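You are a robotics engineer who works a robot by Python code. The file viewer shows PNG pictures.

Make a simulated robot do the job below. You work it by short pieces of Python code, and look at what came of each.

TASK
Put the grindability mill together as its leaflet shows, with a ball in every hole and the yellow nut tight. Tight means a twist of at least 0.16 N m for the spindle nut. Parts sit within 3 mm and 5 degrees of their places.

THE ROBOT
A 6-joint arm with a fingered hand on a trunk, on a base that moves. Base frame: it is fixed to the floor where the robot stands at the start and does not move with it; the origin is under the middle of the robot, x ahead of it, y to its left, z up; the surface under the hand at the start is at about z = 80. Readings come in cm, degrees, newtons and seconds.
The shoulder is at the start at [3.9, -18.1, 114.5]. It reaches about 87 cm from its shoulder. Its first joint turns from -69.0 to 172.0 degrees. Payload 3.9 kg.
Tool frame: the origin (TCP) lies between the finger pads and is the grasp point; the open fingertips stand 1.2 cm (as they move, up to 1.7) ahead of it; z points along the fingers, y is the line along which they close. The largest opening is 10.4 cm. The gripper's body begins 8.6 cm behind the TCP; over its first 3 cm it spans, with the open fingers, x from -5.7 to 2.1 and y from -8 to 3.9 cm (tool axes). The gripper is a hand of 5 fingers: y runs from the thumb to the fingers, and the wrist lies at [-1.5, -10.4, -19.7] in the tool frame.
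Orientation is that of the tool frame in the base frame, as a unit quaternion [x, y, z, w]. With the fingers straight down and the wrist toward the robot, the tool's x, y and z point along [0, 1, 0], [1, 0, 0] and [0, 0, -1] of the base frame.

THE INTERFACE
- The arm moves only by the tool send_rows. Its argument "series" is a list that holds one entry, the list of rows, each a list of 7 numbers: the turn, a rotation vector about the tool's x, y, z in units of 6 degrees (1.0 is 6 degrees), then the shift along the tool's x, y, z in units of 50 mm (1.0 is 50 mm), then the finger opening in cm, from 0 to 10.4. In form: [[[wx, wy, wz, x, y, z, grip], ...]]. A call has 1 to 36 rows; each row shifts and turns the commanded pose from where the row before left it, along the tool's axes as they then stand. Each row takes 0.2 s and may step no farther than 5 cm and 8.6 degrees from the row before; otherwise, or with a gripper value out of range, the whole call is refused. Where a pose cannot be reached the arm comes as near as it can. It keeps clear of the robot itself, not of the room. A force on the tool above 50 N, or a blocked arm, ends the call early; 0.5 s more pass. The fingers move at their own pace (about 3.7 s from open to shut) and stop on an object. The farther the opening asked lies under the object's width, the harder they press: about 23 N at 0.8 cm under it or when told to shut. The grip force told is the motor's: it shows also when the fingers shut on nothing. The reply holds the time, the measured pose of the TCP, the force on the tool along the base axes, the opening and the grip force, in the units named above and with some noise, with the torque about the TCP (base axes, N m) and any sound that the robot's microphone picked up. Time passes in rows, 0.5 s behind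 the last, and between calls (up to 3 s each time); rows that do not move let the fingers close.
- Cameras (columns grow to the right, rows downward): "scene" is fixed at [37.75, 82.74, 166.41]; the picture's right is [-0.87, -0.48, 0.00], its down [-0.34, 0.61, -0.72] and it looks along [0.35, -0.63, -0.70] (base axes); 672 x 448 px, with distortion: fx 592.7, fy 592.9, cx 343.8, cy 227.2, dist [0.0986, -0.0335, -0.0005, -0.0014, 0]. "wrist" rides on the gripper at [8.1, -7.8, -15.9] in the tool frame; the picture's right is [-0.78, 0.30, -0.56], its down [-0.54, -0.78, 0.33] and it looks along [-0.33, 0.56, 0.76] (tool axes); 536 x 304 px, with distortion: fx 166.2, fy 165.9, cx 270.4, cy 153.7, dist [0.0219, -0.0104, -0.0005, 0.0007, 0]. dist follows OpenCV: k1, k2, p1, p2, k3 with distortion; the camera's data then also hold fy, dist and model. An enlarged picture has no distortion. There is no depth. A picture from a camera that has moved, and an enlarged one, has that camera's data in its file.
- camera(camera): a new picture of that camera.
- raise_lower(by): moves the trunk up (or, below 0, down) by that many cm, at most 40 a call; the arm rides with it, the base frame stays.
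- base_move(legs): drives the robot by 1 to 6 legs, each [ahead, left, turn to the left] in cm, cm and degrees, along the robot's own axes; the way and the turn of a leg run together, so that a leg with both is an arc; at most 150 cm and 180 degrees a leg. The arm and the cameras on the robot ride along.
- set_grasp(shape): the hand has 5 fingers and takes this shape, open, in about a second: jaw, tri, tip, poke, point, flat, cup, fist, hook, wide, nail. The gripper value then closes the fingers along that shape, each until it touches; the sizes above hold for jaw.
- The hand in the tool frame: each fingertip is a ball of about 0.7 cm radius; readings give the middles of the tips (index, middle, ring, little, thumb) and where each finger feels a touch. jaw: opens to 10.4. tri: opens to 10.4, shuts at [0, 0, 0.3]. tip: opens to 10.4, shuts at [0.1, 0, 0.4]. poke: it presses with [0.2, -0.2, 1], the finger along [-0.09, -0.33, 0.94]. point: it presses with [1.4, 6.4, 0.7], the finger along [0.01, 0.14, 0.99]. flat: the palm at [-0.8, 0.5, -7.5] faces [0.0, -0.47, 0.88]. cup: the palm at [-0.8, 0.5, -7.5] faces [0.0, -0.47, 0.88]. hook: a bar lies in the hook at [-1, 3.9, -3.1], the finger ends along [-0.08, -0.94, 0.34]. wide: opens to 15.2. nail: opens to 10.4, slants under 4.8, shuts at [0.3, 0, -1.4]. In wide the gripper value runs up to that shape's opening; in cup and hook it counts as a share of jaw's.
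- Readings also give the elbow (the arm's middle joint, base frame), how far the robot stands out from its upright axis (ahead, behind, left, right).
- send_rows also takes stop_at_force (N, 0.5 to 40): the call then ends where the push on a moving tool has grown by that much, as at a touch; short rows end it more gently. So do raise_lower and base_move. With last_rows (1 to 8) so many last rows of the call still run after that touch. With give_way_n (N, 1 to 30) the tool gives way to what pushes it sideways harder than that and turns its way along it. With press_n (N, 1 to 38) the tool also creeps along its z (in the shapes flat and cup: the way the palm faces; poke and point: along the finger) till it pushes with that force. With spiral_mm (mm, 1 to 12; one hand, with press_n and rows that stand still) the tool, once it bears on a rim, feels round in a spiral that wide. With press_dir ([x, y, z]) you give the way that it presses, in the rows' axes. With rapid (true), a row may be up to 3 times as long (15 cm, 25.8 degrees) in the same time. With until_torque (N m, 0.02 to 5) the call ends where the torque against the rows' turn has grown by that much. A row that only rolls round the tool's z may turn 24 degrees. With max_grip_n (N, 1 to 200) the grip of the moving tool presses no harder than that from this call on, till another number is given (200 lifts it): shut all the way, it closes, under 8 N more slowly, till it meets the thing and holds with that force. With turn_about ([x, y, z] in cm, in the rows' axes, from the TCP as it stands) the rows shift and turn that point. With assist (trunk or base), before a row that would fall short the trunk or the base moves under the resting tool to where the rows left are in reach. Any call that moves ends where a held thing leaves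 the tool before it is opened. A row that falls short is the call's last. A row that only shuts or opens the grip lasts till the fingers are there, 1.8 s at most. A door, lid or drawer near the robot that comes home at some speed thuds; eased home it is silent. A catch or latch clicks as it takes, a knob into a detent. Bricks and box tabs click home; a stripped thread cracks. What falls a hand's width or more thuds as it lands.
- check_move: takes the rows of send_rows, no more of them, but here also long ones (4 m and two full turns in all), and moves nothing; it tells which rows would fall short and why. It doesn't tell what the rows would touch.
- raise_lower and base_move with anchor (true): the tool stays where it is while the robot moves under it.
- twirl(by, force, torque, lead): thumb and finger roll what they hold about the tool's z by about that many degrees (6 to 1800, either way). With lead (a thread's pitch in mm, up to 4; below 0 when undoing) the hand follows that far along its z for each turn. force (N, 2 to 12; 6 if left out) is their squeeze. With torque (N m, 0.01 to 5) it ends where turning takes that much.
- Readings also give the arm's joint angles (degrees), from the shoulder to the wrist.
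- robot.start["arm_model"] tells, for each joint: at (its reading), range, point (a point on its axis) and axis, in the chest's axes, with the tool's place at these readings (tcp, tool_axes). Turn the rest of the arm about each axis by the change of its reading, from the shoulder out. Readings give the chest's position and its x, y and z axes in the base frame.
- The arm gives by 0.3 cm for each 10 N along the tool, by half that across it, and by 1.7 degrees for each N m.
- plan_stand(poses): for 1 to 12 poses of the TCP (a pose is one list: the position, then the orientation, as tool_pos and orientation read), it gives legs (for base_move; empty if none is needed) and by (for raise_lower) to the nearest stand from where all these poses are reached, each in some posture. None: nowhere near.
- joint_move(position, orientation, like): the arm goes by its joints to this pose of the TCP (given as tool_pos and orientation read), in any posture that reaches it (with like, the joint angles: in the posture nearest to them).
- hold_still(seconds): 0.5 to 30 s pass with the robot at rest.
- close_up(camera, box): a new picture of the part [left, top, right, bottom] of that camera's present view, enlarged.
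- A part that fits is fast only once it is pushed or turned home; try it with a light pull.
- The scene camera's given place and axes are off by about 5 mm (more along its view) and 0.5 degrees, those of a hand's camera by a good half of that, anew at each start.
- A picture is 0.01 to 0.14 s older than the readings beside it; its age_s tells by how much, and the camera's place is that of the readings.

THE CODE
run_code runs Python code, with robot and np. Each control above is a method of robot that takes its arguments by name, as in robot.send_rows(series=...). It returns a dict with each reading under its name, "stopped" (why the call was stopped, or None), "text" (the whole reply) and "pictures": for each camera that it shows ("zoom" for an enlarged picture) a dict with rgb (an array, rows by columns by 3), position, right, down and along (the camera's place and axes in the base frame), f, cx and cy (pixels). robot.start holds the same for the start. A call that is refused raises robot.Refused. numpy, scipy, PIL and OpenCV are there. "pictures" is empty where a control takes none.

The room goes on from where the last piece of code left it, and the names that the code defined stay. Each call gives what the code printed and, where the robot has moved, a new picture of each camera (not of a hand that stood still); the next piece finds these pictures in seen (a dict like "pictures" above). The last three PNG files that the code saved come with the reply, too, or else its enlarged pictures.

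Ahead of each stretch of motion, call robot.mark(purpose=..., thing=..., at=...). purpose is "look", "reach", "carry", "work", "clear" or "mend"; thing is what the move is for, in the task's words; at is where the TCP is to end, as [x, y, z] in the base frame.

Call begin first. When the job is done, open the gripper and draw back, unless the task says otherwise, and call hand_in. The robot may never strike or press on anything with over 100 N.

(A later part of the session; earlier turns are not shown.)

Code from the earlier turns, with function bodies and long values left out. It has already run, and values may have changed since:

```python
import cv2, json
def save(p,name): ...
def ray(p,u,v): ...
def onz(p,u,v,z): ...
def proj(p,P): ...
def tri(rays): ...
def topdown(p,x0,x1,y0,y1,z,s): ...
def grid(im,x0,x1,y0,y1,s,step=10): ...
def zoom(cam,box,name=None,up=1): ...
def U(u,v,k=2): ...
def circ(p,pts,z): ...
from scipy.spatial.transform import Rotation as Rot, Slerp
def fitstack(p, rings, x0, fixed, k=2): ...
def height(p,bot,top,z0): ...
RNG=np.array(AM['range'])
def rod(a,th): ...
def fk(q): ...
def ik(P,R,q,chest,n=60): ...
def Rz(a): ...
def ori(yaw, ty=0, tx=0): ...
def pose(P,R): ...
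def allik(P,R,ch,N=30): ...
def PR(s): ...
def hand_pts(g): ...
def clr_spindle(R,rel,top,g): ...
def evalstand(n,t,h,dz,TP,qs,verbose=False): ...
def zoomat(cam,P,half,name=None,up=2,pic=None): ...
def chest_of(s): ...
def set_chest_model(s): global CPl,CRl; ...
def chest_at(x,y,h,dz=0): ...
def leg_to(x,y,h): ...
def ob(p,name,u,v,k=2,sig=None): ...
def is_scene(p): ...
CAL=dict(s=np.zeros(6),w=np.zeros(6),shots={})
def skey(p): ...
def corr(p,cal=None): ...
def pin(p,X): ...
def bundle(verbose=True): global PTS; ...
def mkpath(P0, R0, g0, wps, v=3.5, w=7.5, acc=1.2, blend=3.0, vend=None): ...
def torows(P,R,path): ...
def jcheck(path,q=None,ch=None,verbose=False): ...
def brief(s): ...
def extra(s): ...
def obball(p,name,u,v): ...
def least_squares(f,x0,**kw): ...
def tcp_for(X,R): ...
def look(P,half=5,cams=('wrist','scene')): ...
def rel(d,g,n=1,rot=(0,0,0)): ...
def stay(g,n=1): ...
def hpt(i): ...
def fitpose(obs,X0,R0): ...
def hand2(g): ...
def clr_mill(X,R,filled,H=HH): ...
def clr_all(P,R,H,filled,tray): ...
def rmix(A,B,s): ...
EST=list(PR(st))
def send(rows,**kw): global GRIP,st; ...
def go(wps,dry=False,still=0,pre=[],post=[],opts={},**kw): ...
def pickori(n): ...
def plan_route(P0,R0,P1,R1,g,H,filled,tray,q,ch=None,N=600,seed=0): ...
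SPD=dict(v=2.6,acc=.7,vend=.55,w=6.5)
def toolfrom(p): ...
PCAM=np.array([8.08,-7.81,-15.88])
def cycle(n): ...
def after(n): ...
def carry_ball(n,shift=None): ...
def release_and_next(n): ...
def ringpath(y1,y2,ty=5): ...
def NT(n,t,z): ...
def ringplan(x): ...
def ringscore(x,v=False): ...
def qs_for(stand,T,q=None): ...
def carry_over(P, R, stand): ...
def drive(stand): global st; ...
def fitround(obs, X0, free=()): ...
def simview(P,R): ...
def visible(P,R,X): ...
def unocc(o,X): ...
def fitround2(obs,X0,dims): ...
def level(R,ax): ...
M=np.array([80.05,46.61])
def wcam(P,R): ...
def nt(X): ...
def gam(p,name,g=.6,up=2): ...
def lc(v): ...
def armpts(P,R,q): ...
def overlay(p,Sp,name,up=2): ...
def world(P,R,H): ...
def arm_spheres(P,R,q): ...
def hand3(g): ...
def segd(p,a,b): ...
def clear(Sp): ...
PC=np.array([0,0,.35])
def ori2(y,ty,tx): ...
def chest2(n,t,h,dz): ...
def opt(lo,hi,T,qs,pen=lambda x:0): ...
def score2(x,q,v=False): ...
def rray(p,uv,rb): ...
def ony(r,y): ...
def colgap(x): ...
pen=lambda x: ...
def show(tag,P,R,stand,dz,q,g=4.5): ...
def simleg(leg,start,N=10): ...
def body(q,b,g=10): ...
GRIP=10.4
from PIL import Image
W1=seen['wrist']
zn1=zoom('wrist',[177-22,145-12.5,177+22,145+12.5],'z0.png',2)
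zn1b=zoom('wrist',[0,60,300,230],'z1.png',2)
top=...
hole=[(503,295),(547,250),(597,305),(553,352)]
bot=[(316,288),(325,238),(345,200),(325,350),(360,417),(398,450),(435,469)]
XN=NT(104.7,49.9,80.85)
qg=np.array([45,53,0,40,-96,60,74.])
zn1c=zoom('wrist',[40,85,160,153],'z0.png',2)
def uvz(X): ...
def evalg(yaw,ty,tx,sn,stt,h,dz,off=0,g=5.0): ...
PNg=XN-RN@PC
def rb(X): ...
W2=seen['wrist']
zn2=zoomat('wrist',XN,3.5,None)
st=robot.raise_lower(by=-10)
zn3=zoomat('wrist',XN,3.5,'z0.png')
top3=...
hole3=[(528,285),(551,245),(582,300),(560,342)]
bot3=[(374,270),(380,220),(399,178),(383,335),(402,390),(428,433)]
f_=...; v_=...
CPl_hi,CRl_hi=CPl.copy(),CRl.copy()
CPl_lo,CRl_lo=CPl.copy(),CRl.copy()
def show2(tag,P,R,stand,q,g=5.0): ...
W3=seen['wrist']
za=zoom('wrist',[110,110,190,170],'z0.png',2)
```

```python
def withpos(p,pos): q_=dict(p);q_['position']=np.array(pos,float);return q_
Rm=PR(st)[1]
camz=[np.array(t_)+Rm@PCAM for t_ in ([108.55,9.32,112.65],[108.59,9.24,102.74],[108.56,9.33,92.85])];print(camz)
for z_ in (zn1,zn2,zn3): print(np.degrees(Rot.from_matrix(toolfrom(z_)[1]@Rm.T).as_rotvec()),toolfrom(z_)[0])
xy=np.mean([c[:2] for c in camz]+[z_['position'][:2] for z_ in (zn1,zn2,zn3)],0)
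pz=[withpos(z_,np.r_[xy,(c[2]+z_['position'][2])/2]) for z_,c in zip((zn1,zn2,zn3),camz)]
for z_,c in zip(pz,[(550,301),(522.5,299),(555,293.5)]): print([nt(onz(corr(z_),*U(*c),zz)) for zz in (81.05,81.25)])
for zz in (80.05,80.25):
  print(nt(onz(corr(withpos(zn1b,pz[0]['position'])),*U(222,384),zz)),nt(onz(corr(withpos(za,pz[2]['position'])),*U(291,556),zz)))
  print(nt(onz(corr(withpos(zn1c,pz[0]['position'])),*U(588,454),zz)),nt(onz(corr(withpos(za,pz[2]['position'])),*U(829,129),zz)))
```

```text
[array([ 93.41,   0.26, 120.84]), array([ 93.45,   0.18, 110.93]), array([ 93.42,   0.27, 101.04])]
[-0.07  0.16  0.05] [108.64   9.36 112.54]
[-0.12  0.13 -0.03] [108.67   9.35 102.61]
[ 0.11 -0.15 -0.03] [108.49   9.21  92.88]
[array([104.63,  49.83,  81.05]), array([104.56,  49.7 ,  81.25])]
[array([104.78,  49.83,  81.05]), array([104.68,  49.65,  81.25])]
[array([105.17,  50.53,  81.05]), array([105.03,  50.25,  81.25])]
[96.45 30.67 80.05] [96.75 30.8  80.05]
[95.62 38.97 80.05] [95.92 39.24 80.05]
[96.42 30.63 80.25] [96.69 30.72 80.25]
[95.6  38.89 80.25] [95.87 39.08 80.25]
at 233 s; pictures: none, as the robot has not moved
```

```python
XN=NT(104.78,49.95,80.82);RN=ori2(101,-40,-1);PNg=XN-RN@PC;SN=np.array([24.1,25.5,46.5])
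PH=PNg+NT(0,-.8,2.1)
P1,R1=carry_over(PH,RN,SN);print(nt(P1))
q=np.array(st['joint angles']);cur=np.r_[nt(np.r_[st['robot x, y, heading'][:2],0])[:2],46.5]
path=mkpath(*EST,GRIP,[(P1,R1,5.4)],**SPD)
for p_,r_,g_ in path: q=show2('arm',p_,r_,cur,q,10.4)
print()
for s_ in np.linspace(0,1,6):
    stand=cur+(SN-cur)*s_;show2('base',P1+(PH-P1)*s_,RN,stand,q,5.4)
go([(P1,R1,5.4)],dry=True,**SPD)
```

```text
[104.59  37.85  83.19]
arm [103.26  35.09  92.41] [ 46.  64.   0.  57. -95.  69.  92.] 0.02 [ 3.3  4.1  6.3 29.3 13.2 36.9] 91.6 elbow [73.9  4.8 98.1]
arm [103.42  35.41  91.34] [ 46.  64.   0.  56. -94.  68.  89.] 0.02 [ 3.   4.3  6.  29.  13.4 36.8] 91.1 elbow [73.8  5.  97.6]
arm [103.66  35.92  89.63] [ 45.  62.   0.  55. -94.  66.  85.] 0.0 [ 2.6  4.4  5.5 28.5 13.7 36.6] 90.3 elbow [73.5  5.4 96.8]
arm [103.99  36.6   87.35] [ 44.  60.   0.  53. -94.  65.  80.] 0.0 [ 2.1  4.5  4.8 27.8 14.3 36.4] 89.3 elbow [73.3  6.2 95.8]
arm [104.25  37.13  85.57] [ 44.  58.   0.  51. -94.  64.  75.] 0.0 [ 1.7  4.9  4.3 27.3 14.9 36.2] 88.6 elbow [73.   6.9 95.1]
arm [104.44  37.52  84.28] [ 44.  57.   0.  49. -94.  63.  72.] 0.0 [ 1.4  5.3  3.9 27.  15.4 36.1] 88.1 elbow [72.9  7.4 94.6]
arm [104.55  37.76  83.49] [ 45.  56.   0.  48. -94.  62.  69.] 0.02 [ 1.2  5.5  3.7 26.8 15.7 36. ] 87.8 elbow [72.8  7.8 94.3]
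arm [104.59  37.85  83.19] [ 45.  56.   0.  47. -94.  62.  69.] 0.0 [ 1.2  5.6  3.6 26.7 15.8 36. ] 87.7 elbow [72.8  7.9 94.2]

base [104.59  37.85  83.19] [ 45.  56.   0.  47. -94.  62.  69.] 0.0 [ 2.3  5.6  3.6 28.7 15.8 36.1] 87.7 elbow [72.8  7.9 94.2]
base [104.59  40.09  83.19] [ 45.  56.   0.  47. -94.  62.  69.] 0.0 [ 2.3  4.4  3.2 26.5 18.  34.7] 87.7 elbow [72.7 10.2 94.2]
base [104.59  42.33  83.19] [ 45.  56.   0.  47. -94.  62.  69.] 0.0 [ 2.4  3.6  3.2 24.3 20.1 33.4] 87.7 elbow [72.7 12.4 94.2]
base [104.58  44.57  83.19] [ 45.  56.   0.  47. -94.  62.  69.] 0.0 [ 2.4  3.4  3.1 22.1 22.3 32.1] 87.7 elbow [72.7 14.7 94.2]
base [104.58  46.81  83.19] [ 45.  56.   0.  47. -94.  62.  69.] 0.0 [ 2.5  3.3  3.1 20.  24.5 31. ] 87.7 elbow [72.7 16.9 94.2]
base [104.58  49.05  83.19] [ 45.  56.   0.  47. -94.  62.  69.] 0.0 [ 2.6  2.8  3.  17.8 26.7 30. ] 87.7 elbow [72.7 19.1 94.2]
{'n': 8, 'err': 0.02, 'dq': 6, 'margin': 45, 'elz': 94, 'q6': 62, 'q': array([ 45.,  56.,   0.,  47., -94.,  62.,  69.])}
every row is in reach
fingertips at the last pose, as now bent (base frame): [[109.9, 17.1, 82.7], [108.5, 10.9, 87.1], [109.2, 10.7, 88.8], [109.6, 10.6, 90.0], [111.9, 6.0, 82.7]]
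at 233 s; pictures: scene, wrist
```

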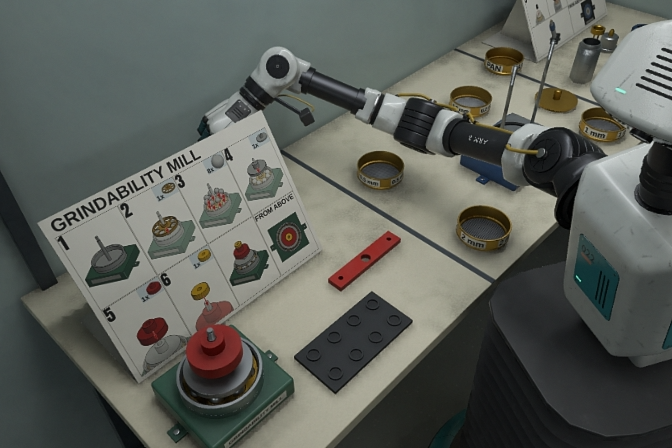

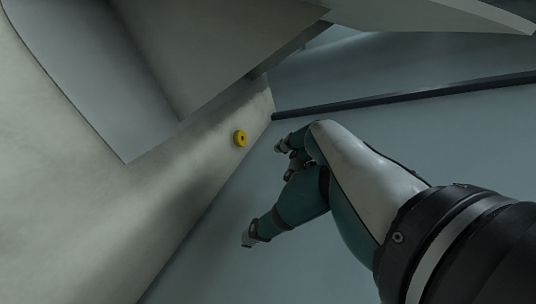

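```python
PH=PNg+NT(-.2,-.8,2.1);P1,R1=carry_over(PH,RN,SN)
robot.mark(purpose='reach',thing='yellow nut',at=[float(x) for x in PNg])
path=mkpath(*EST,5.4,[(P1,R1,5.4)],v=1.6,acc=.5,vend=.45,w=4)
send(torows(*EST,path));print(nt(PR(st)[0]),nt(P1),st['fingertips'])
```

```text
stopped: None | t 235.2 [110.47, 11.64, 82.9] F [1.3, 0.4, -0.3] T [0.01, 0.0, -0.01] gap 5.29 gf 0.0 q [43.4, 56.1, 0.0, 48.8, -93.5, 61.8, 69.5]
[104.5   37.65  82.9 ] [104.39  37.85  83.19] [[0.04, 3.41, 0.44], [-0.88, -0.28, -4.72], [-2.53, -0.63, -5.51], [-3.59, -0.79, -6.23], [0.01, -3.55, 0.26]]
at 235 s; pictures: scene, wrist
```

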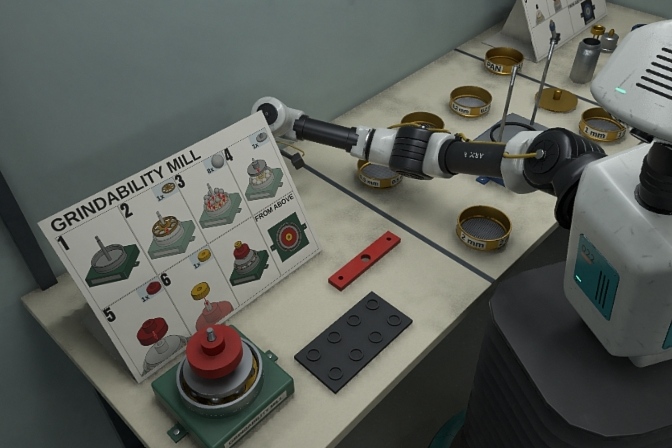

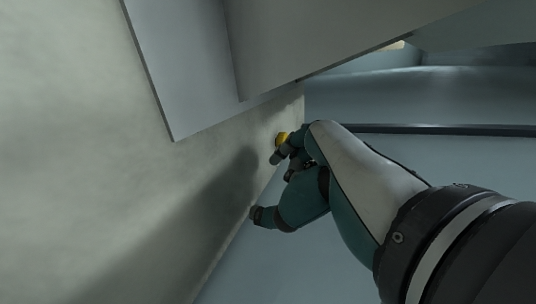

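```python
zn4=zoomat('wrist',XN,3.5,'z0.png');zb=zoom('wrist',[165,90,261,145],'z1.png',2)
print(zn4['position'],toolfrom(zn4)[0])
```

```text
[95.86  0.86 89.69] [110.46  11.7   82.8 ]
at 235 s; pictures: z0.png, z1.png
```

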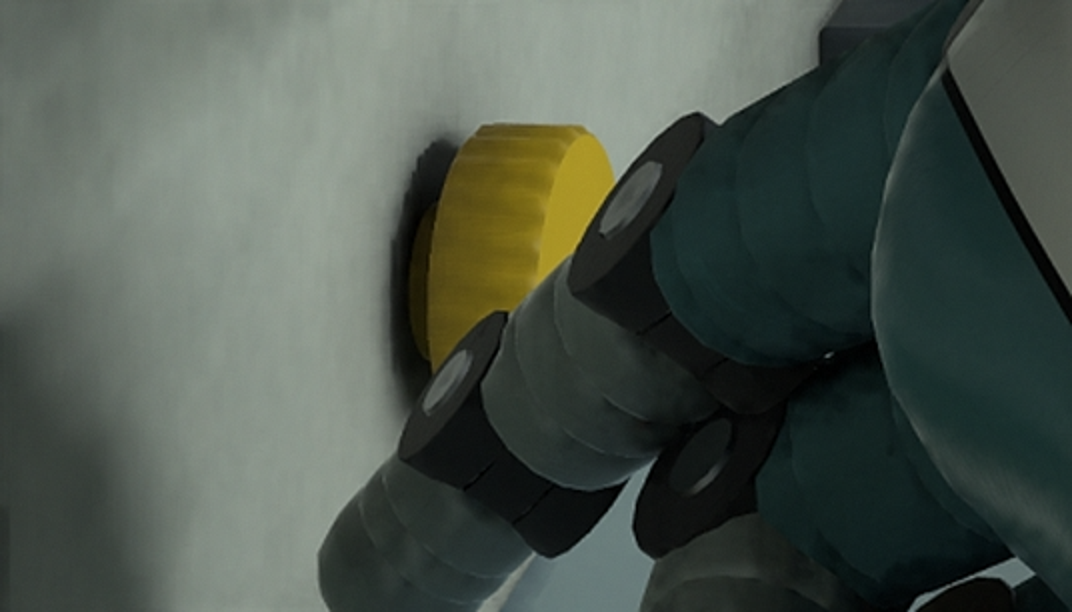

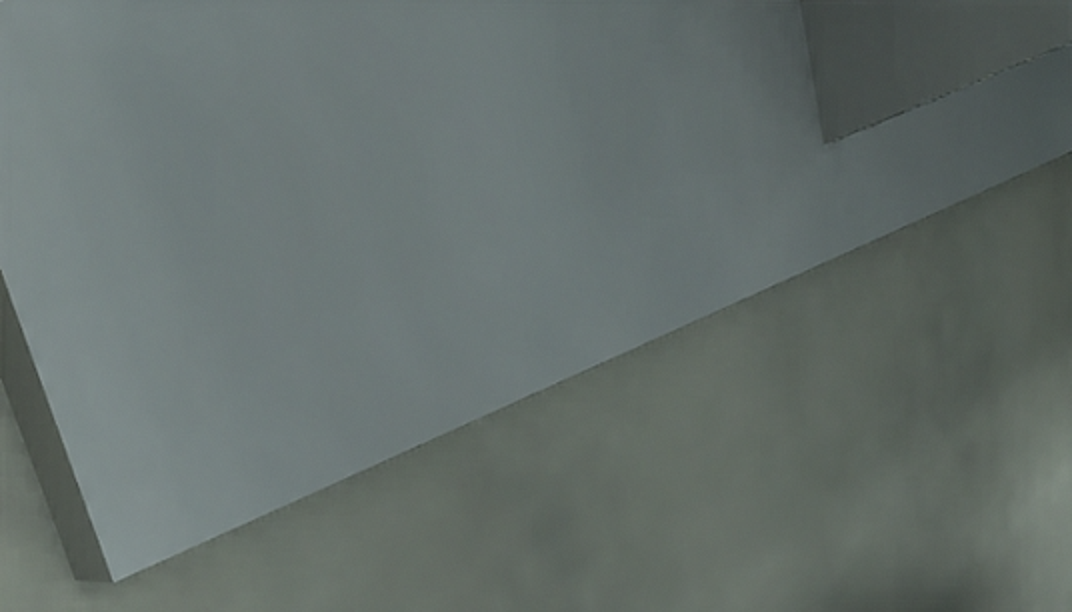

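```python
top4=[(537,280),(541,235),(552,185),(570,146),(587,133),(603,148),(614,178)]
bot4=[(428,300),(430,250),(440,200),(458,153),(432,368)]
col4=[(410,290),(413,250),(423,218),(415,335),(425,357)]
obs=[(pz[0],'r',0,top),(pz[0],'h',0,hole),(pz[0],'rb','d',bot),(pz[2],'r',0,top3),(pz[2],'h',0,hole3),(pz[2],'rb','d',bot3),(pz[1],0,0,[(522.5,299)]),(zn4,'r',0,top4),(zn4,'rb','d',bot4)]
def fitflat(obs,X0,dims,w=.05):
    names=list(dims)
    def res(v):
        d=dict(zip(names,v[3:]));d[0]=0;out=[]
        for p,r,dz,pts in obs:
            pc=corr(p);c=v[:3]-[0,0,d[dz]]
            if r==0:
                out+=list((proj(pc,c)[0]-U(*pts[0]))/pc['f']*((c-pc['position'])@pc['along'])*2);continue
            th=np.linspace(0,2*np.pi,720);C=proj(pc,c+d[r]*np.c_[np.cos(th),np.sin(th),0*th]);sc=((c-pc['position'])@pc['along'])/pc['f']
            for q_ in pts: out.append(cv2.pointPolygonTest((C*20).astype(np.float32),tuple(float(a_)*20 for a_ in U(*q_)),True)/20*sc)
        return out+[(d[k]-dims[k])*w for k in names]
    s=least_squares(res,np.r_[X0,[dims[k] for k in names]],diff_step=None,x_scale=1,jac=lambda v:np.array([(np.array(res(v+e*.01))-np.array(res(v-e*.01)))/.02 for e in np.eye(len(v))]).T)
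    return s.x[:3],dict(zip(names,s.x[3:].round(2))),np.abs(s.fun).max()
Xt,dm,e_=fitflat(obs,NT(104.5,49.4,81.7),dict(r=1.72,h=.55,rb=1.78,d=1.2));print(Xt,nt(Xt),dm,e_)
for zz in (79.85,80.0): print([round(float(np.linalg.norm((onz(corr(zn4),*U(*p_),zz)-Xt)[:2])),2) for p_ in col4])
X_,e2=tri([ray(corr(withpos(zn1b,pz[0]['position'])),*U(222,384)),ray(corr(withpos(za,pz[2]['position'])),*U(291,556)),ray(corr(zb),*U(114,581))]);print(nt(X_),e2)
X2_,e2=tri([ray(corr(withpos(zn1c,pz[0]['position'])),*U(588,454)),ray(corr(withpos(za,pz[2]['position'])),*U(829,129)),ray(corr(zb),*U(824,144))]);print(nt(X2_),e2)
o_,d_=ray(corr(zb),*U(75,579));print(nt(o_+d_*np.linalg.norm((X_-o_)[:2])/np.linalg.norm(d_[:2])))
```

```text
[113.15  22.92  81.88] [104.41  49.25  81.88] {'r': np.float64(1.7), 'h': np.float64(0.56), 'rb': np.float64(1.69), 'd': np.float64(1.22)} 0.22768571655622463
[0.21, 0.38, 0.73, 0.61, 0.97]
[0.61, 0.67, 0.77, 0.7, 0.85]
[96.48 30.58 80.5 ] [np.float64(0.09644638674642209), np.float64(0.13568974188421135), np.float64(0.05312413015893038)]
[95.68 38.83 80.45] [np.float64(0.10968183569934499), np.float64(0.14203189103867916), np.float64(0.0494473627182102)]
[96.47 30.59 80.11]
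at 235 s; pictures: none, as the robot has not moved
```

```python
XN=NT(104.42,49.3,81.27);PNg=XN-RN@PC;SN=np.array([24.1,19.3,46.5])
PH=PNg+NT(0,-.3,2.0)
Pb=PR(st)[0]+NT(*(SN-cur)[:2],0)
q=np.array(st['joint angles'])
for p_,r_,g_ in mkpath(Pb,RN,5.4,[(Pb+NT(0,.8,1.0),RN,5.4,1),(PH+[0,0,.3],RN,5.4)],v=1.6,acc=.5,vend=.45,w=4): q=show2('arm',p_,r_,SN,q,5.4)
show2('g',PNg,RN,SN,q,5.4)
```

```text
arm [104.49  42.84  83.13] [ 44.  56.   0.  48. -94.  62.  69.] 0.01 [ 2.5  3.4  3.1 23.8 20.5 33. ] 87.6 elbow [72.7 12.8 94.1]
arm [104.48  43.37  83.6 ] [ 46.  55.   0.  48. -95.  63.  69.] 0.01 [ 2.5  3.1  3.2 23.3 21.  32.7] 87.7 elbow [72.8 13.3 94.2]
arm [104.44  44.44  83.89] [ 48.  54.   0.  47. -98.  63.  70.] 0.0 [ 2.6  2.9  3.2 22.3 21.9 32.1] 87.8 elbow [72.9 14.3 94.3]
arm [104.37  45.77  83.87] [  50.   52.    0.   46. -100.   63.   70.] 0.0 [ 2.7  2.8  3.1 21.  22.8 31.3] 87.7 elbow [72.8 15.5 94.2]
arm [104.31  47.1   83.86] [  52.   50.    0.   44. -103.   63.   70.] 0.0 [ 2.8  2.7  3.  19.7 23.7 30.6] 87.8 elbow [72.8 16.8 94.3]
arm [104.26  48.08  83.85] [  54.   49.    0.   43. -104.   63.   70.] 0.0 [ 2.9  2.7  2.9 18.8 24.4 30.1] 87.8 elbow [72.8 17.6 94.3]
arm [104.23  48.68  83.84] [  55.   48.    0.   42. -105.   63.   70.] 0.01 [ 2.9  2.6  2.9 18.3 24.8 29.8] 87.9 elbow [72.8 18.2 94.4]
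arm [104.22  48.9   83.84] [  55.   48.    0.   42. -106.   63.   70.] 0.0 [ 2.9  2.6  2.8 18.1 25.  29.7] 87.9 elbow [72.8 18.4 94.4]
g [104.22  49.2   81.54] [  55.   47.    0.   40. -105.   61.   67.] 0.0 [ 2.9  2.8  2.2 17.8 25.3 29.6] 86.9 elbow [72.4 18.8 93.7]
at 235 s; pictures: none, as the robot has not moved
```

```python
Pa=EST[0]
wp=[(Pa+NT(0,4,1.0),RN,5.4,3),(PH+[0,0,.3],RN,5.4,0.1),(PNg,RN,5.4)]
q=np.array(st['joint angles'])
for p_,r_,g_ in mkpath(*EST,5.4,wp,v=1.6,acc=.5,vend=.45,w=4): q=show2('arm',p_,r_,cur,q,5.4)
go(wp,dry=True,v=1.6,acc=.5,vend=.45,w=4)
```

```text
arm [104.43  38.1   83.17] [ 45.  55.   0.  48. -94.  62.  69.] 0.01 [ 2.4  5.4  3.4 28.5 15.9 35.8] 87.6 elbow [72.7  8.  94.1]
arm [104.43  38.88  83.36] [ 46.  54.   0.  47. -96.  62.  69.] 0.02 [ 2.5  4.8  3.3 27.7 16.5 35.3] 87.6 elbow [72.8  8.7 94.1]
arm [104.43  40.12  83.63] [ 49.  53.   0.  46. -99.  63.  70.] 0.0 [ 2.5  4.1  3.2 26.5 17.4 34.5] 87.6 elbow [72.8  9.9 94.1]
arm [104.41  41.61  83.86] [  52.   51.    0.   44. -102.   63.   70.] 0.0 [ 2.5  3.3  3.2 25.  18.5 33.6] 87.8 elbow [72.9 11.4 94.3]
arm [104.39  43.12  83.98] [  55.   49.    0.   43. -105.   63.   70.] 0.0 [ 2.6  2.9  3.2 23.6 19.5 32.7] 88.0 elbow [72.9 12.8 94.5]
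arm [104.35  44.63  83.99] [  57.   47.    0.   41. -107.   63.   70.] 0.0 [ 2.7  2.7  3.1 22.1 20.6 31.9] 88.2 elbow [72.8 14.2 94.7]
arm [104.3   46.14  83.93] [  60.   45.    0.   38. -110.   63.   69.] 0.0 [ 2.8  2.7  3.  20.7 21.5 31.1] 88.4 elbow [72.8 15.6 95. ]
arm [104.26  47.64  83.88] [  63.   43.    0.   35. -112.   62.   68.] 0.0 [ 2.9  2.7  2.9 19.2 22.2 30.3] 88.7 elbow [72.7 17.  95.5]
arm [104.22  48.94  83.56] [  65.   42.    0.   32. -114.   61.   67.] 0.0 [ 2.9  2.5  2.8 18.  22.8 29.7] 89.0 elbow [72.6 18.2 96. ]
arm [104.22  49.08  82.46] [  65.   41.    0.   31. -113.   60.   66.] 0.0 [ 2.9  2.5  2.5 17.9 23.  29.6] 88.6 elbow [72.4 18.5 95.7]
arm [104.22  49.17  81.79] [  64.   41.    0.   30. -113.   59.   65.] 0.01 [ 2.9  2.5  2.3 17.8 23.  29.6] 88.3 elbow [72.3 18.6 95.6]
arm [104.22  49.2   81.54] [  64.   41.    0.   29. -112.   59.   64.] 0.0 [ 2.9  2.4  2.2 17.8 23.1 29.6] 88.3 elbow [72.3 18.7 95.6]
{'n': 12, 'err': 0.02, 'dq': 3, 'margin': 28, 'elz': 94, 'q6': 59, 'q': array([  64.,   41.,    0.,   30., -112.,   59.,   64.])}
every row is in reach
fingertips at the last pose, as now bent (base frame): [[112.6, 26.3, 81.1], [110.7, 22.1, 85.5], [111.5, 21.8, 87.2], [111.9, 21.8, 88.4], [113.8, 19.5, 81.1]]
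at 235 s; pictures: scene, wrist
```

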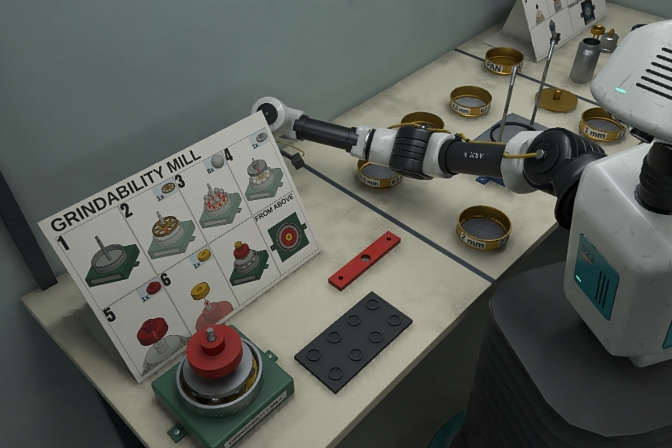

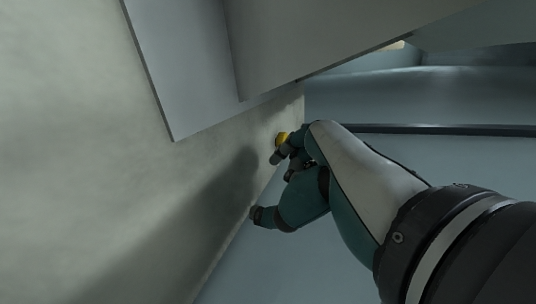

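```python
robot.mark(purpose='reach',thing='yellow nut',at=[float(x) for x in PNg])
go([(EST[0]+NT(0,4,1.1),RN,5.4,3),(PNg+NT(0,-.6,2.3),RN,5.4,1),(PNg+NT(0,0,1.5),RN,5.4)],opts=dict(stop_at_force=6),v=1.6,acc=.5,vend=.45,w=4)
zn5=zoomat('wrist',XN+[0,0,.5],4.5,'z0.png')
```

```text
stopped: None | t 241.1 [112.94, 22.86, 82.74] F [0.9, -0.1, -0.1] T [-0.01, 0.01, 0.03] gap 5.29 gf 0.0 q [64.1, 41.5, 0.0, 33.0, -113.8, 60.6, 67.6]
  miss [-0.01 -0.06 -0.3 ] [-0.07  0.08 -0.15]
at 241 s; pictures: scene, wrist, z0.png
```

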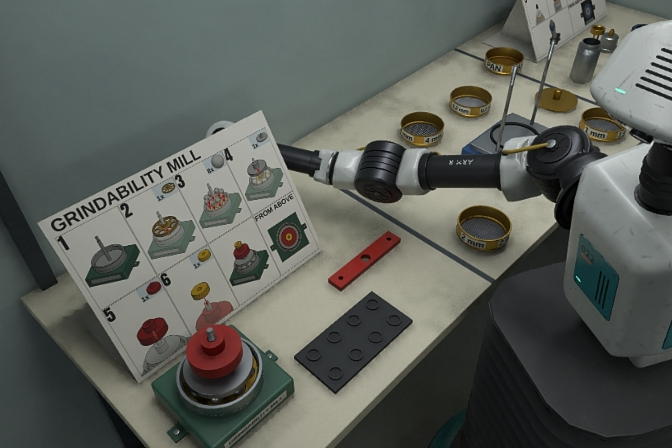

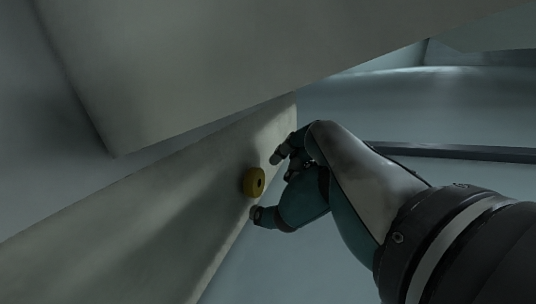

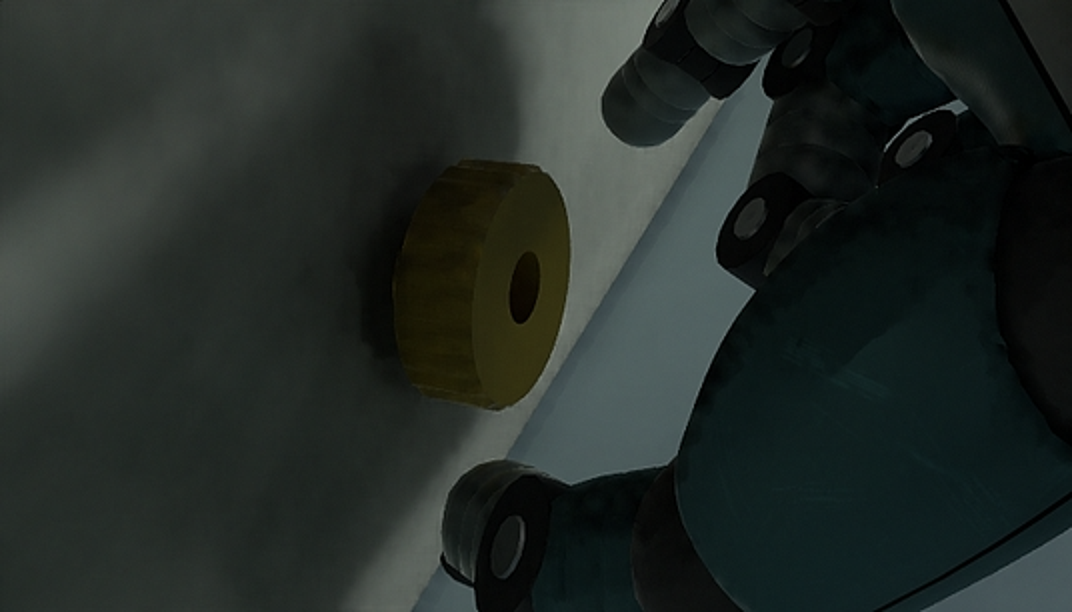

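```python
top5=[(471,335),(477,275),(495,215),(520,177),(540,168),(560,195),(571,260),(562,325),(540,378),(512,405),(495,405),(478,378)]
hole5=[(509,295),(529,251),(540,280),(520,324)]
bot5=[(395,310),(399,262),(413,210),(440,172),(401,358),(414,384)]
o5=[(zn5,'r',0,top5),(zn5,'h',0,hole5),(zn5,'rb','d',bot5)]
Xt,dm,e_=fitflat(obs[:7]+o5+o5,Xt,dict(r=1.72,h=.55,rb=1.78,d=1.2));print(Xt,nt(Xt),dm,e_)
Pt,Rt=toolfrom(zn5);Xc=Pt+Rt@PC;ey=Rz(101)[:,0];ex=Rz(11)[:,0]
print('rel',(Xt-Xc)@ex,(Xt-Xc)@ey,(Xt-Xc)[2],Pt)
for r_ in (1.70,1.72,1.75):
    X_,dm,e_=fitflat(o5,Xt,dict(r=r_,h=r_*.32,rb=r_+.03,d=1.2),w=3);print(r_,nt(X_),dm,round(e_,2),np.round([(X_-Xc)@ex,(X_-Xc)@ey,(X_-Xc)[2]],2))
ft=np.array(st['fingertips']);print(proj(corr(zn5),Pt+ft[[0,4]]@Rt.T)*2+.5)
```

```text
[113.18  23.06  81.78] [104.41  49.39  81.78] {'r': np.float64(1.71), 'h': np.float64(0.56), 'rb': np.float64(1.82), 'd': np.float64(1.1)} 0.2807486307385211
rel 0.17178983928235422 -0.0065519963601418174 -0.7394335884157783 [112.79  22.99  82.79]
1.7 [104.27  49.38  81.79] {'r': np.float64(1.71), 'h': np.float64(0.54), 'rb': np.float64(1.73), 'd': np.float64(1.2)} 0.04 [ 0.04  0.04 -0.72]
1.72 [104.37  49.5   81.72] {'r': np.float64(1.73), 'h': np.float64(0.55), 'rb': np.float64(1.75), 'd': np.float64(1.2)} 0.04 [ 0.18  0.11 -0.8 ]
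1.75 [104.53  49.69  81.61] {'r': np.float64(1.75), 'h': np.float64(0.56), 'rb': np.float64(1.78), 'd': np.float64(1.2)} 0.04 [ 0.4   0.22 -0.9 ]
[[631.32 106.19]
 [486.64 535.41]]
at 241 s; pictures: none, as the robot has not moved
```

```python
robot.mark(purpose='reach',thing='yellow nut',at=[float(x) for x in PNg])
send(rel(.12*ex+.03*ey+[0,0,-1.3],4.5,4),stop_at_force=3)
zn6=zoomat('wrist',XN,4.5,None);Image.fromarray((255*(zn6['rgb']/255.)**.6).astype('uint8')).resize((1072,612),Image.BICUBIC).save('z0.png')
if not st['stopped']:
    send(stay(0,4),max_grip_n=12);print(st['text'])
    zn7=zoomat('wrist',XN,4.5,None);Image.fromarray((255*(zn7['rgb']/255.)**.6).astype('uint8')).resize((1072,612),Image.BICUBIC).save('z1.png')
```

```text
stopped: None | t 242.4 [113.12, 23.06, 81.56] F [0.8, -0.8, -1.0] T [0.02, 0.04, -0.01] gap 4.56 gf 0.1 q [64.3, 40.8, 0.0, 30.4, -113.0, 59.2, 65.3]
stopped: None | t 244.3 [113.11, 23.07, 81.53] F [0.8, -1.0, -0.4] T [0.01, 0.01, 0.03] gap 3.34 gf 12.4 q [64.3, 40.8, 0.0, 30.4, -113.0, 59.2, 65.3]
  > mean force: [0.05, 0.22, -0.1]
  > touch: [[0.1, 1.86, 0.37], -, -, -, [-0.04, -1.67, 0.29]]
clock: 244.3
tool_pos: [113.11, 23.07, 81.53]
orientation: [-0.085, 0.936, 0.041, 0.339]
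wrist_force: [0.8, -1.0, -0.4]
mean force: [0.05, 0.22, -0.1]
ft_torque: [0.01, 0.01, 0.03]
finger_gap: 3.34
grasp_force: 12.4
shape: tip
fingertips: [[0.07, 2.16, 0.27], [-0.85, -0.36, -5.55], [-2.4, -0.71, -6.25], [-3.54, -0.7, -6.89], [0.01, -2.25, 0.2]]
touch: [[0.1, 1.86, 0.37], -, -, -, [-0.04, -1.67, 0.29]]
joint angles: [64.3, 40.8, 0.0, 30.4, -113.0, 59.2, 65.3]
elbow: [74.47, 0.86, 95.92]
joints allow a turn about the tool's z of: [50.0, -10.0]
trunk travel left (down, up): [-19.4, 26.3]
robot x, y, heading: [26.83, 8.13, 46.5]
stands out: [72.9, 31.0, 28.7, 63.8]
chest position: [28.35, 9.42, 108.64]
chest axes: [[0.6784, 0.7114, -0.1836], [-0.7232, 0.6907, 0.0039], [0.1296, 0.1301, 0.983]]
at 244 s; pictures: scene, wrist, z0.png, z1.png
```

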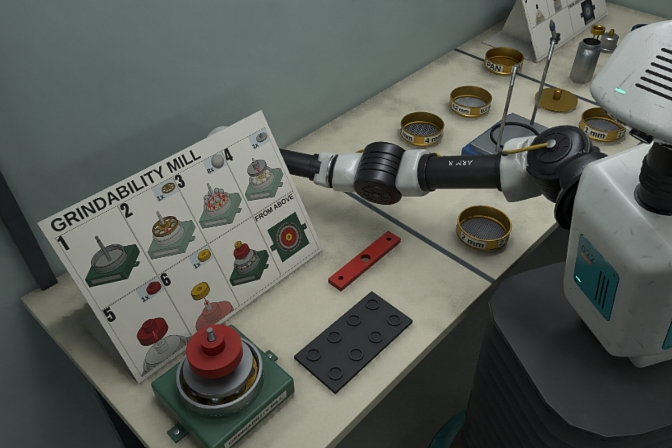

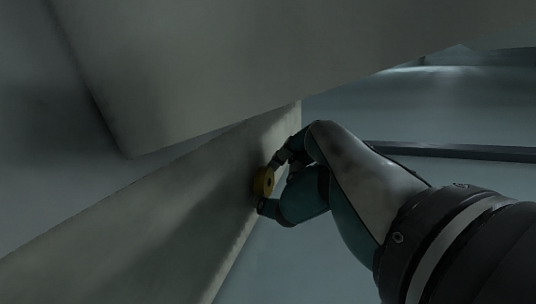

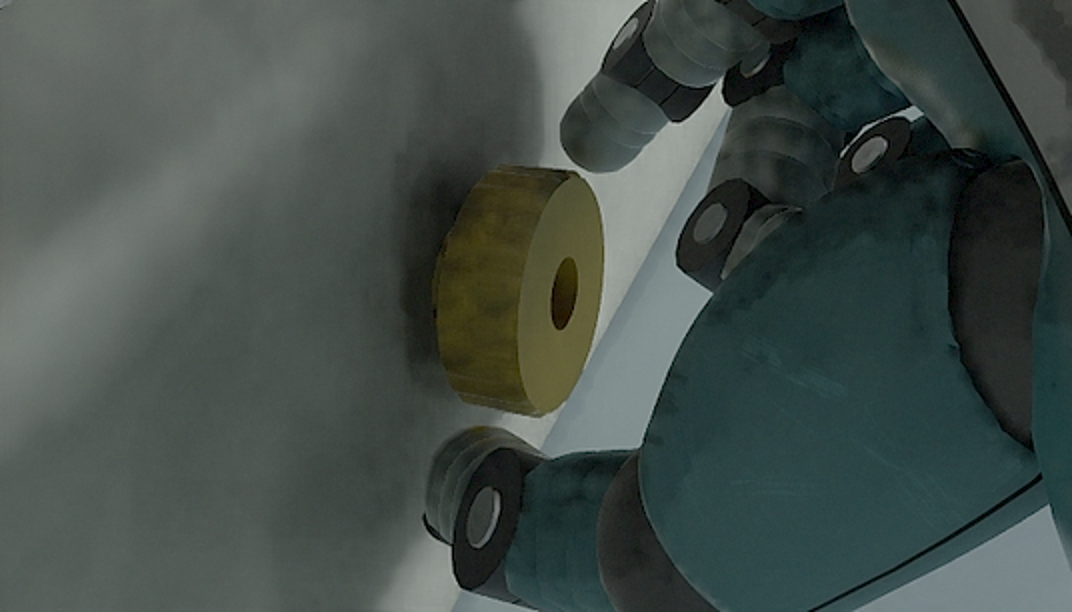

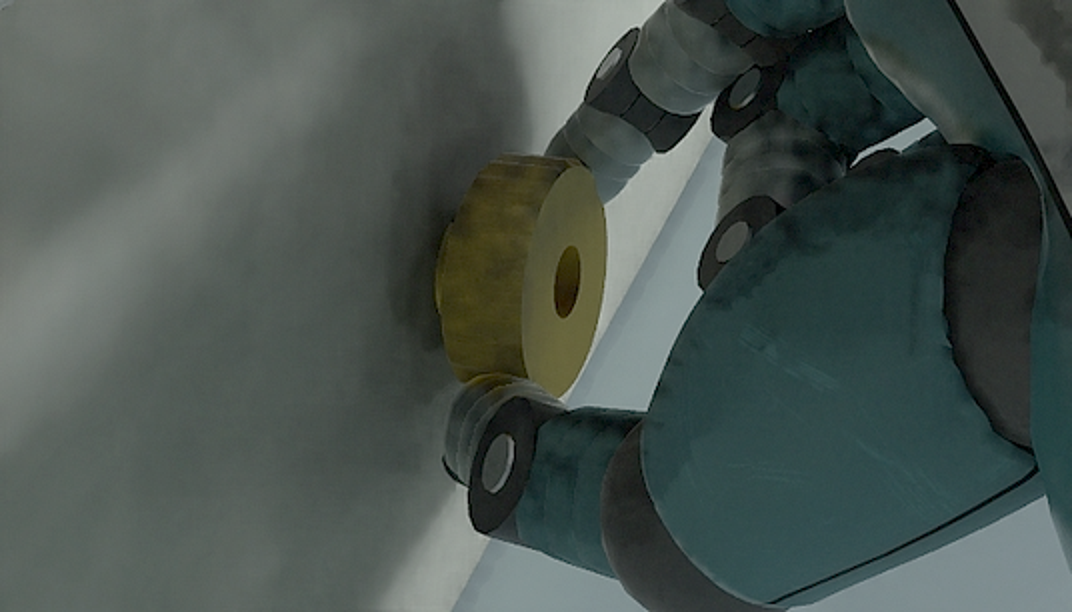

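```python
def chs(stand,which):
    cp,cR={'hi':(CPl_hi,CRl_hi),'lo':(CPl_lo,CRl_lo)}[which];return NT(stand[0],stand[1],0)+Rz(stand[2])@cp,Rz(stand[2])@cR
def follow(P,R,q,wps,ch):
    for p_,r_,g_ in mkpath(P,R,0,[(a_,b_,0) for a_,b_ in wps],v=2,w=4): q,e=ik(p_,r_,q,ch)
    return q,e
XS=np.r_[M,98.0];ch=chs(cur,'hi')
Pu=NT(103.4,35,112.5);qu,e=ik(Pu,RN,[49.9,55.7,0,46.3,-107.1,71.4,87.],ch);print(qu.round(),e)
qm,e=follow(Pu,RN,qu,[(NT(85,40,112),RN),(tcp_for(XS,RN),RN)],ch);print(qm.round(),e)
for dirn in (1,-1):
  q=qm.copy();R=RN
  for yaw in np.arange(100,100+dirn*(161 if dirn<0 else 61),dirn*20):
    R2=ori2(yaw,-40,0);q,e=follow(tcp_for(XS,R),R,q,[(tcp_for(XS,R2),R2)],ch);R=R2
    R3=ori2(yaw,0,0);q3,e3=follow(tcp_for(XS,R),R,q,[(tcp_for(XS,R3),R3)],ch)
    print(yaw,q.round(),round(e,1),'| vertical',q3.round(),round(e3,1))
```

```text
[  47.   56.    0.   47. -103.   71.   75.] 0.002072595749156911
[  31.    2.    0.   86. -164.   65.  112.] 0.4346134533705292
100 [  32.    2.    0.   86. -164.   66.  113.] 1.6 | vertical [  54.    8.    0.   48. -143.   82.  121.] 0.0
120 [  34.    8.    0.   78. -144.   67.   90.] 0.0 | vertical [  65.    8.    0.   24. -140.   84.   97.] 0.0
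140 [  39.   11.    0.   65. -127.   75.   67.] 0.0 | vertical [  69.    8.    0.   17. -141.   90.   78.] 1.9
160 [  49.   12.    0.   46. -120.   86.   45.] 0.0 | vertical [  70.    7.    0.   17. -146.  100.   62.] 4.5
100 [  32.    2.    0.   86. -164.   66.  113.] 1.6 | vertical [  54.    8.    0.   48. -143.   82.  121.] 0.0
80 [  31.   -5.    0.   93. -164.   72.  131.] 14.2 | vertical [  48.    7.    0.   62. -153.   79.  144.] 0.0
60 [  31.  -12.    0.  102. -164.   83.  143.] 25.7 | vertical [  44.    5.    0.   72. -164.   79.  166.] 1.7
40 [  30.  -18.    0.  112. -164.   93.  148.] 36.3 | vertical [  41.    1.    0.   81. -164.   82.  172.] 10.4
20 [  25.  -23.    0.  123. -164.   98.  148.] 44.2 | vertical [  36.   -4.    0.   93. -164.   85.  172.] 20.7
0 [  18.  -23.    0.  131. -164.   96.  146.] 47.9 | vertical [  28.  -10.    0.  108. -164.   86.  172.] 32.1
-20 [  12.  -23.    0.  135. -164.   95.  151.] 51.9 | vertical [  14.  -23.    0.  130. -164.   78.  172.] 44.0
-40 [   3.  -23.    0.  141. -164.   81.  172.] 53.5 | vertical [   3.  -23.    0.  134. -164.   67.  172.] 45.6
-60 [  19.  -23.    0.  139. -164.  115.  172.] 62.6 | vertical [  -8.  -23.    0.  135. -164.   53.  172.] 47.2
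at 244 s; pictures: none, as the robot has not moved
```

```python
import time
def marg(q): return min(np.minimum(q-RNG[:,0],RNG[:,1]-q)[[0,3,4,5,6]].min(),q[1]+8,85-q[1],q[3]-15,abs(q[5]))
t0=time.time();out=[]
XL=[(a_,l_) for a_ in (55,62,69,76) for l_ in (-10,-20,-30,-40,-50)]
ch0=(CPl_hi,CRl_hi)
for a_,l_ in XL:
  X_=np.array([a_,l_,98.])
  for cfg,y0,qs in (('pos',70,[45,30,0,60,-120,70,75.]),('neg',-30,[24,15,0,102,0,-90,28.])):
    Rs=ori2(y0,-40 if cfg=='pos' else 0,0);q,e=ik(tcp_for(X_,Rs),Rs,qs,ch0)
    if cfg=='neg':
        for ty in (-13,-27,-40): Rs=ori2(y0,ty,0);q,e=ik(tcp_for(X_,Rs),Rs,q,ch0)
    tab={}
    for dirn in (1,-1):
        q1=q.copy()
        for y in range(y0,y0+dirn*106,dirn*15):
            R=ori2(y,-40,0);q1,e=ik(tcp_for(X_,R),R,q1,ch0,25);m1=marg(q1) if e<.1 else -1
            q2=q1.copy();m2=m1
            if m1>0:
              for ty in (-27,-13,0): R=ori2(y,ty,0);q2,e=ik(tcp_for(X_,R),R,q2,ch0,25);m2=min(m2,marg(q2) if e<.1 else -1)
            tab[y]=(int(m1),int(m2))
            if m1<0 and y!=y0: break
    print(a_,l_,cfg,{y:tab[y] for y in sorted(tab) if tab[y][0]>=10})
print(time.time()-t0)
```

```text
55 -10 pos {70: (13, 13), 85: (18, 11), 100: (20, 6), 115: (21, 1), 130: (12, -1)}
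55 -10 neg {}
55 -20 pos {55: (13, 13), 70: (31, 16), 85: (34, 10), 100: (33, 4), 115: (22, -1), 130: (10, -1)}
55 -20 neg {}
55 -30 pos {40: (11, 11), 55: (31, 24), 70: (45, 16), 85: (45, 9), 100: (32, 4), 115: (18, -4)}
55 -30 neg {}
55 -40 pos {40: (29, 29), 55: (35, 24), 70: (36, 16), 85: (38, -1), 100: (27, -1), 115: (13, -1)}
55 -40 neg {-60: (10, 10), -45: (10, 10), -30: (10, 10), -15: (12, 12), 0: (15, 15), 15: (21, 21), 30: (30, 28), 45: (36, 22), 60: (39, 15), 75: (38, 7)}
55 -50 pos {25: (24, 24), 40: (30, 12), 55: (30, -1), 70: (33, -1), 85: (25, -1)}
55 -50 neg {-45: (20, 20), -30: (22, 22), -15: (25, 25), 0: (30, 30), 15: (38, 36), 30: (45, 30), 45: (37, 23), 60: (32, -1), 75: (32, -1)}
62 -10 pos {70: (12, 12), 85: (16, 13), 100: (18, -1), 115: (18, -1), 130: (18, -1)}
62 -10 neg {}
62 -20 pos {55: (11, 11), 70: (26, 23), 85: (28, 1), 100: (29, -1), 115: (23, -1)}
62 -20 neg {}
62 -30 pos {55: (27, 22), 70: (38, 0), 85: (38, -1), 100: (30, -1), 115: (11, -1)}
62 -30 neg {45: (15, 15), 60: (23, 19), 75: (29, 15)}
62 -40 pos {40: (24, 13), 55: (43, -1), 70: (43, -1), 85: (29, -1)}
62 -40 neg {-30: (10, 10), -15: (11, 11), 0: (13, 13), 15: (18, 18), 30: (24, 24), 45: (31, 27), 60: (38, -1), 75: (41, -1)}
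62 -50 pos {25: (18, -1), 40: (40, -1), 55: (34, -1), 70: (18, -1)}
62 -50 neg {-30: (19, 19), -15: (21, 21), 0: (25, 25), 15: (30, 27), 30: (36, -1), 45: (43, -1), 60: (45, -1), 75: (39, -1)}
69 -10 pos {70: (11, -1), 85: (14, -1), 100: (15, -1)}
69 -10 neg {}
69 -20 pos {55: (10, -1), 70: (22, -1), 85: (24, -1), 100: (17, -1)}
69 -20 neg {}
69 -30 pos {55: (25, -1), 70: (32, -1), 85: (21, -1)}
69 -30 neg {45: (13, -1), 60: (19, -1), 75: (24, -1)}
69 -40 pos {40: (20, -1), 55: (31, -1), 70: (16, -1)}
69 -40 neg {0: (12, 12), 15: (15, 7), 30: (20, -1), 45: (25, -1), 60: (30, -1), 75: (33, -1)}
69 -50 pos {}
69 -50 neg {}
76 -10 pos {70: (10, -1)}
76 -10 neg {}
76 -20 pos {55: (12, -6), 70: (12, -1)}
76 -20 neg {}
76 -30 pos {55: (12, -1)}
76 -30 neg {}
76 -40 pos {}
76 -40 neg {}
76 -50 pos {}
76 -50 neg {}
2.499180555343628
at 244 s; pictures: none, as the robot has not moved
```

```python
zs=zoomat('scene',np.r_[M,95.8],3,'z0.png')
zl=zoom('scene',[165,230,290,313],'z1.png',2)
```

```text
at 244 s; pictures: z0.png, z1.png
```

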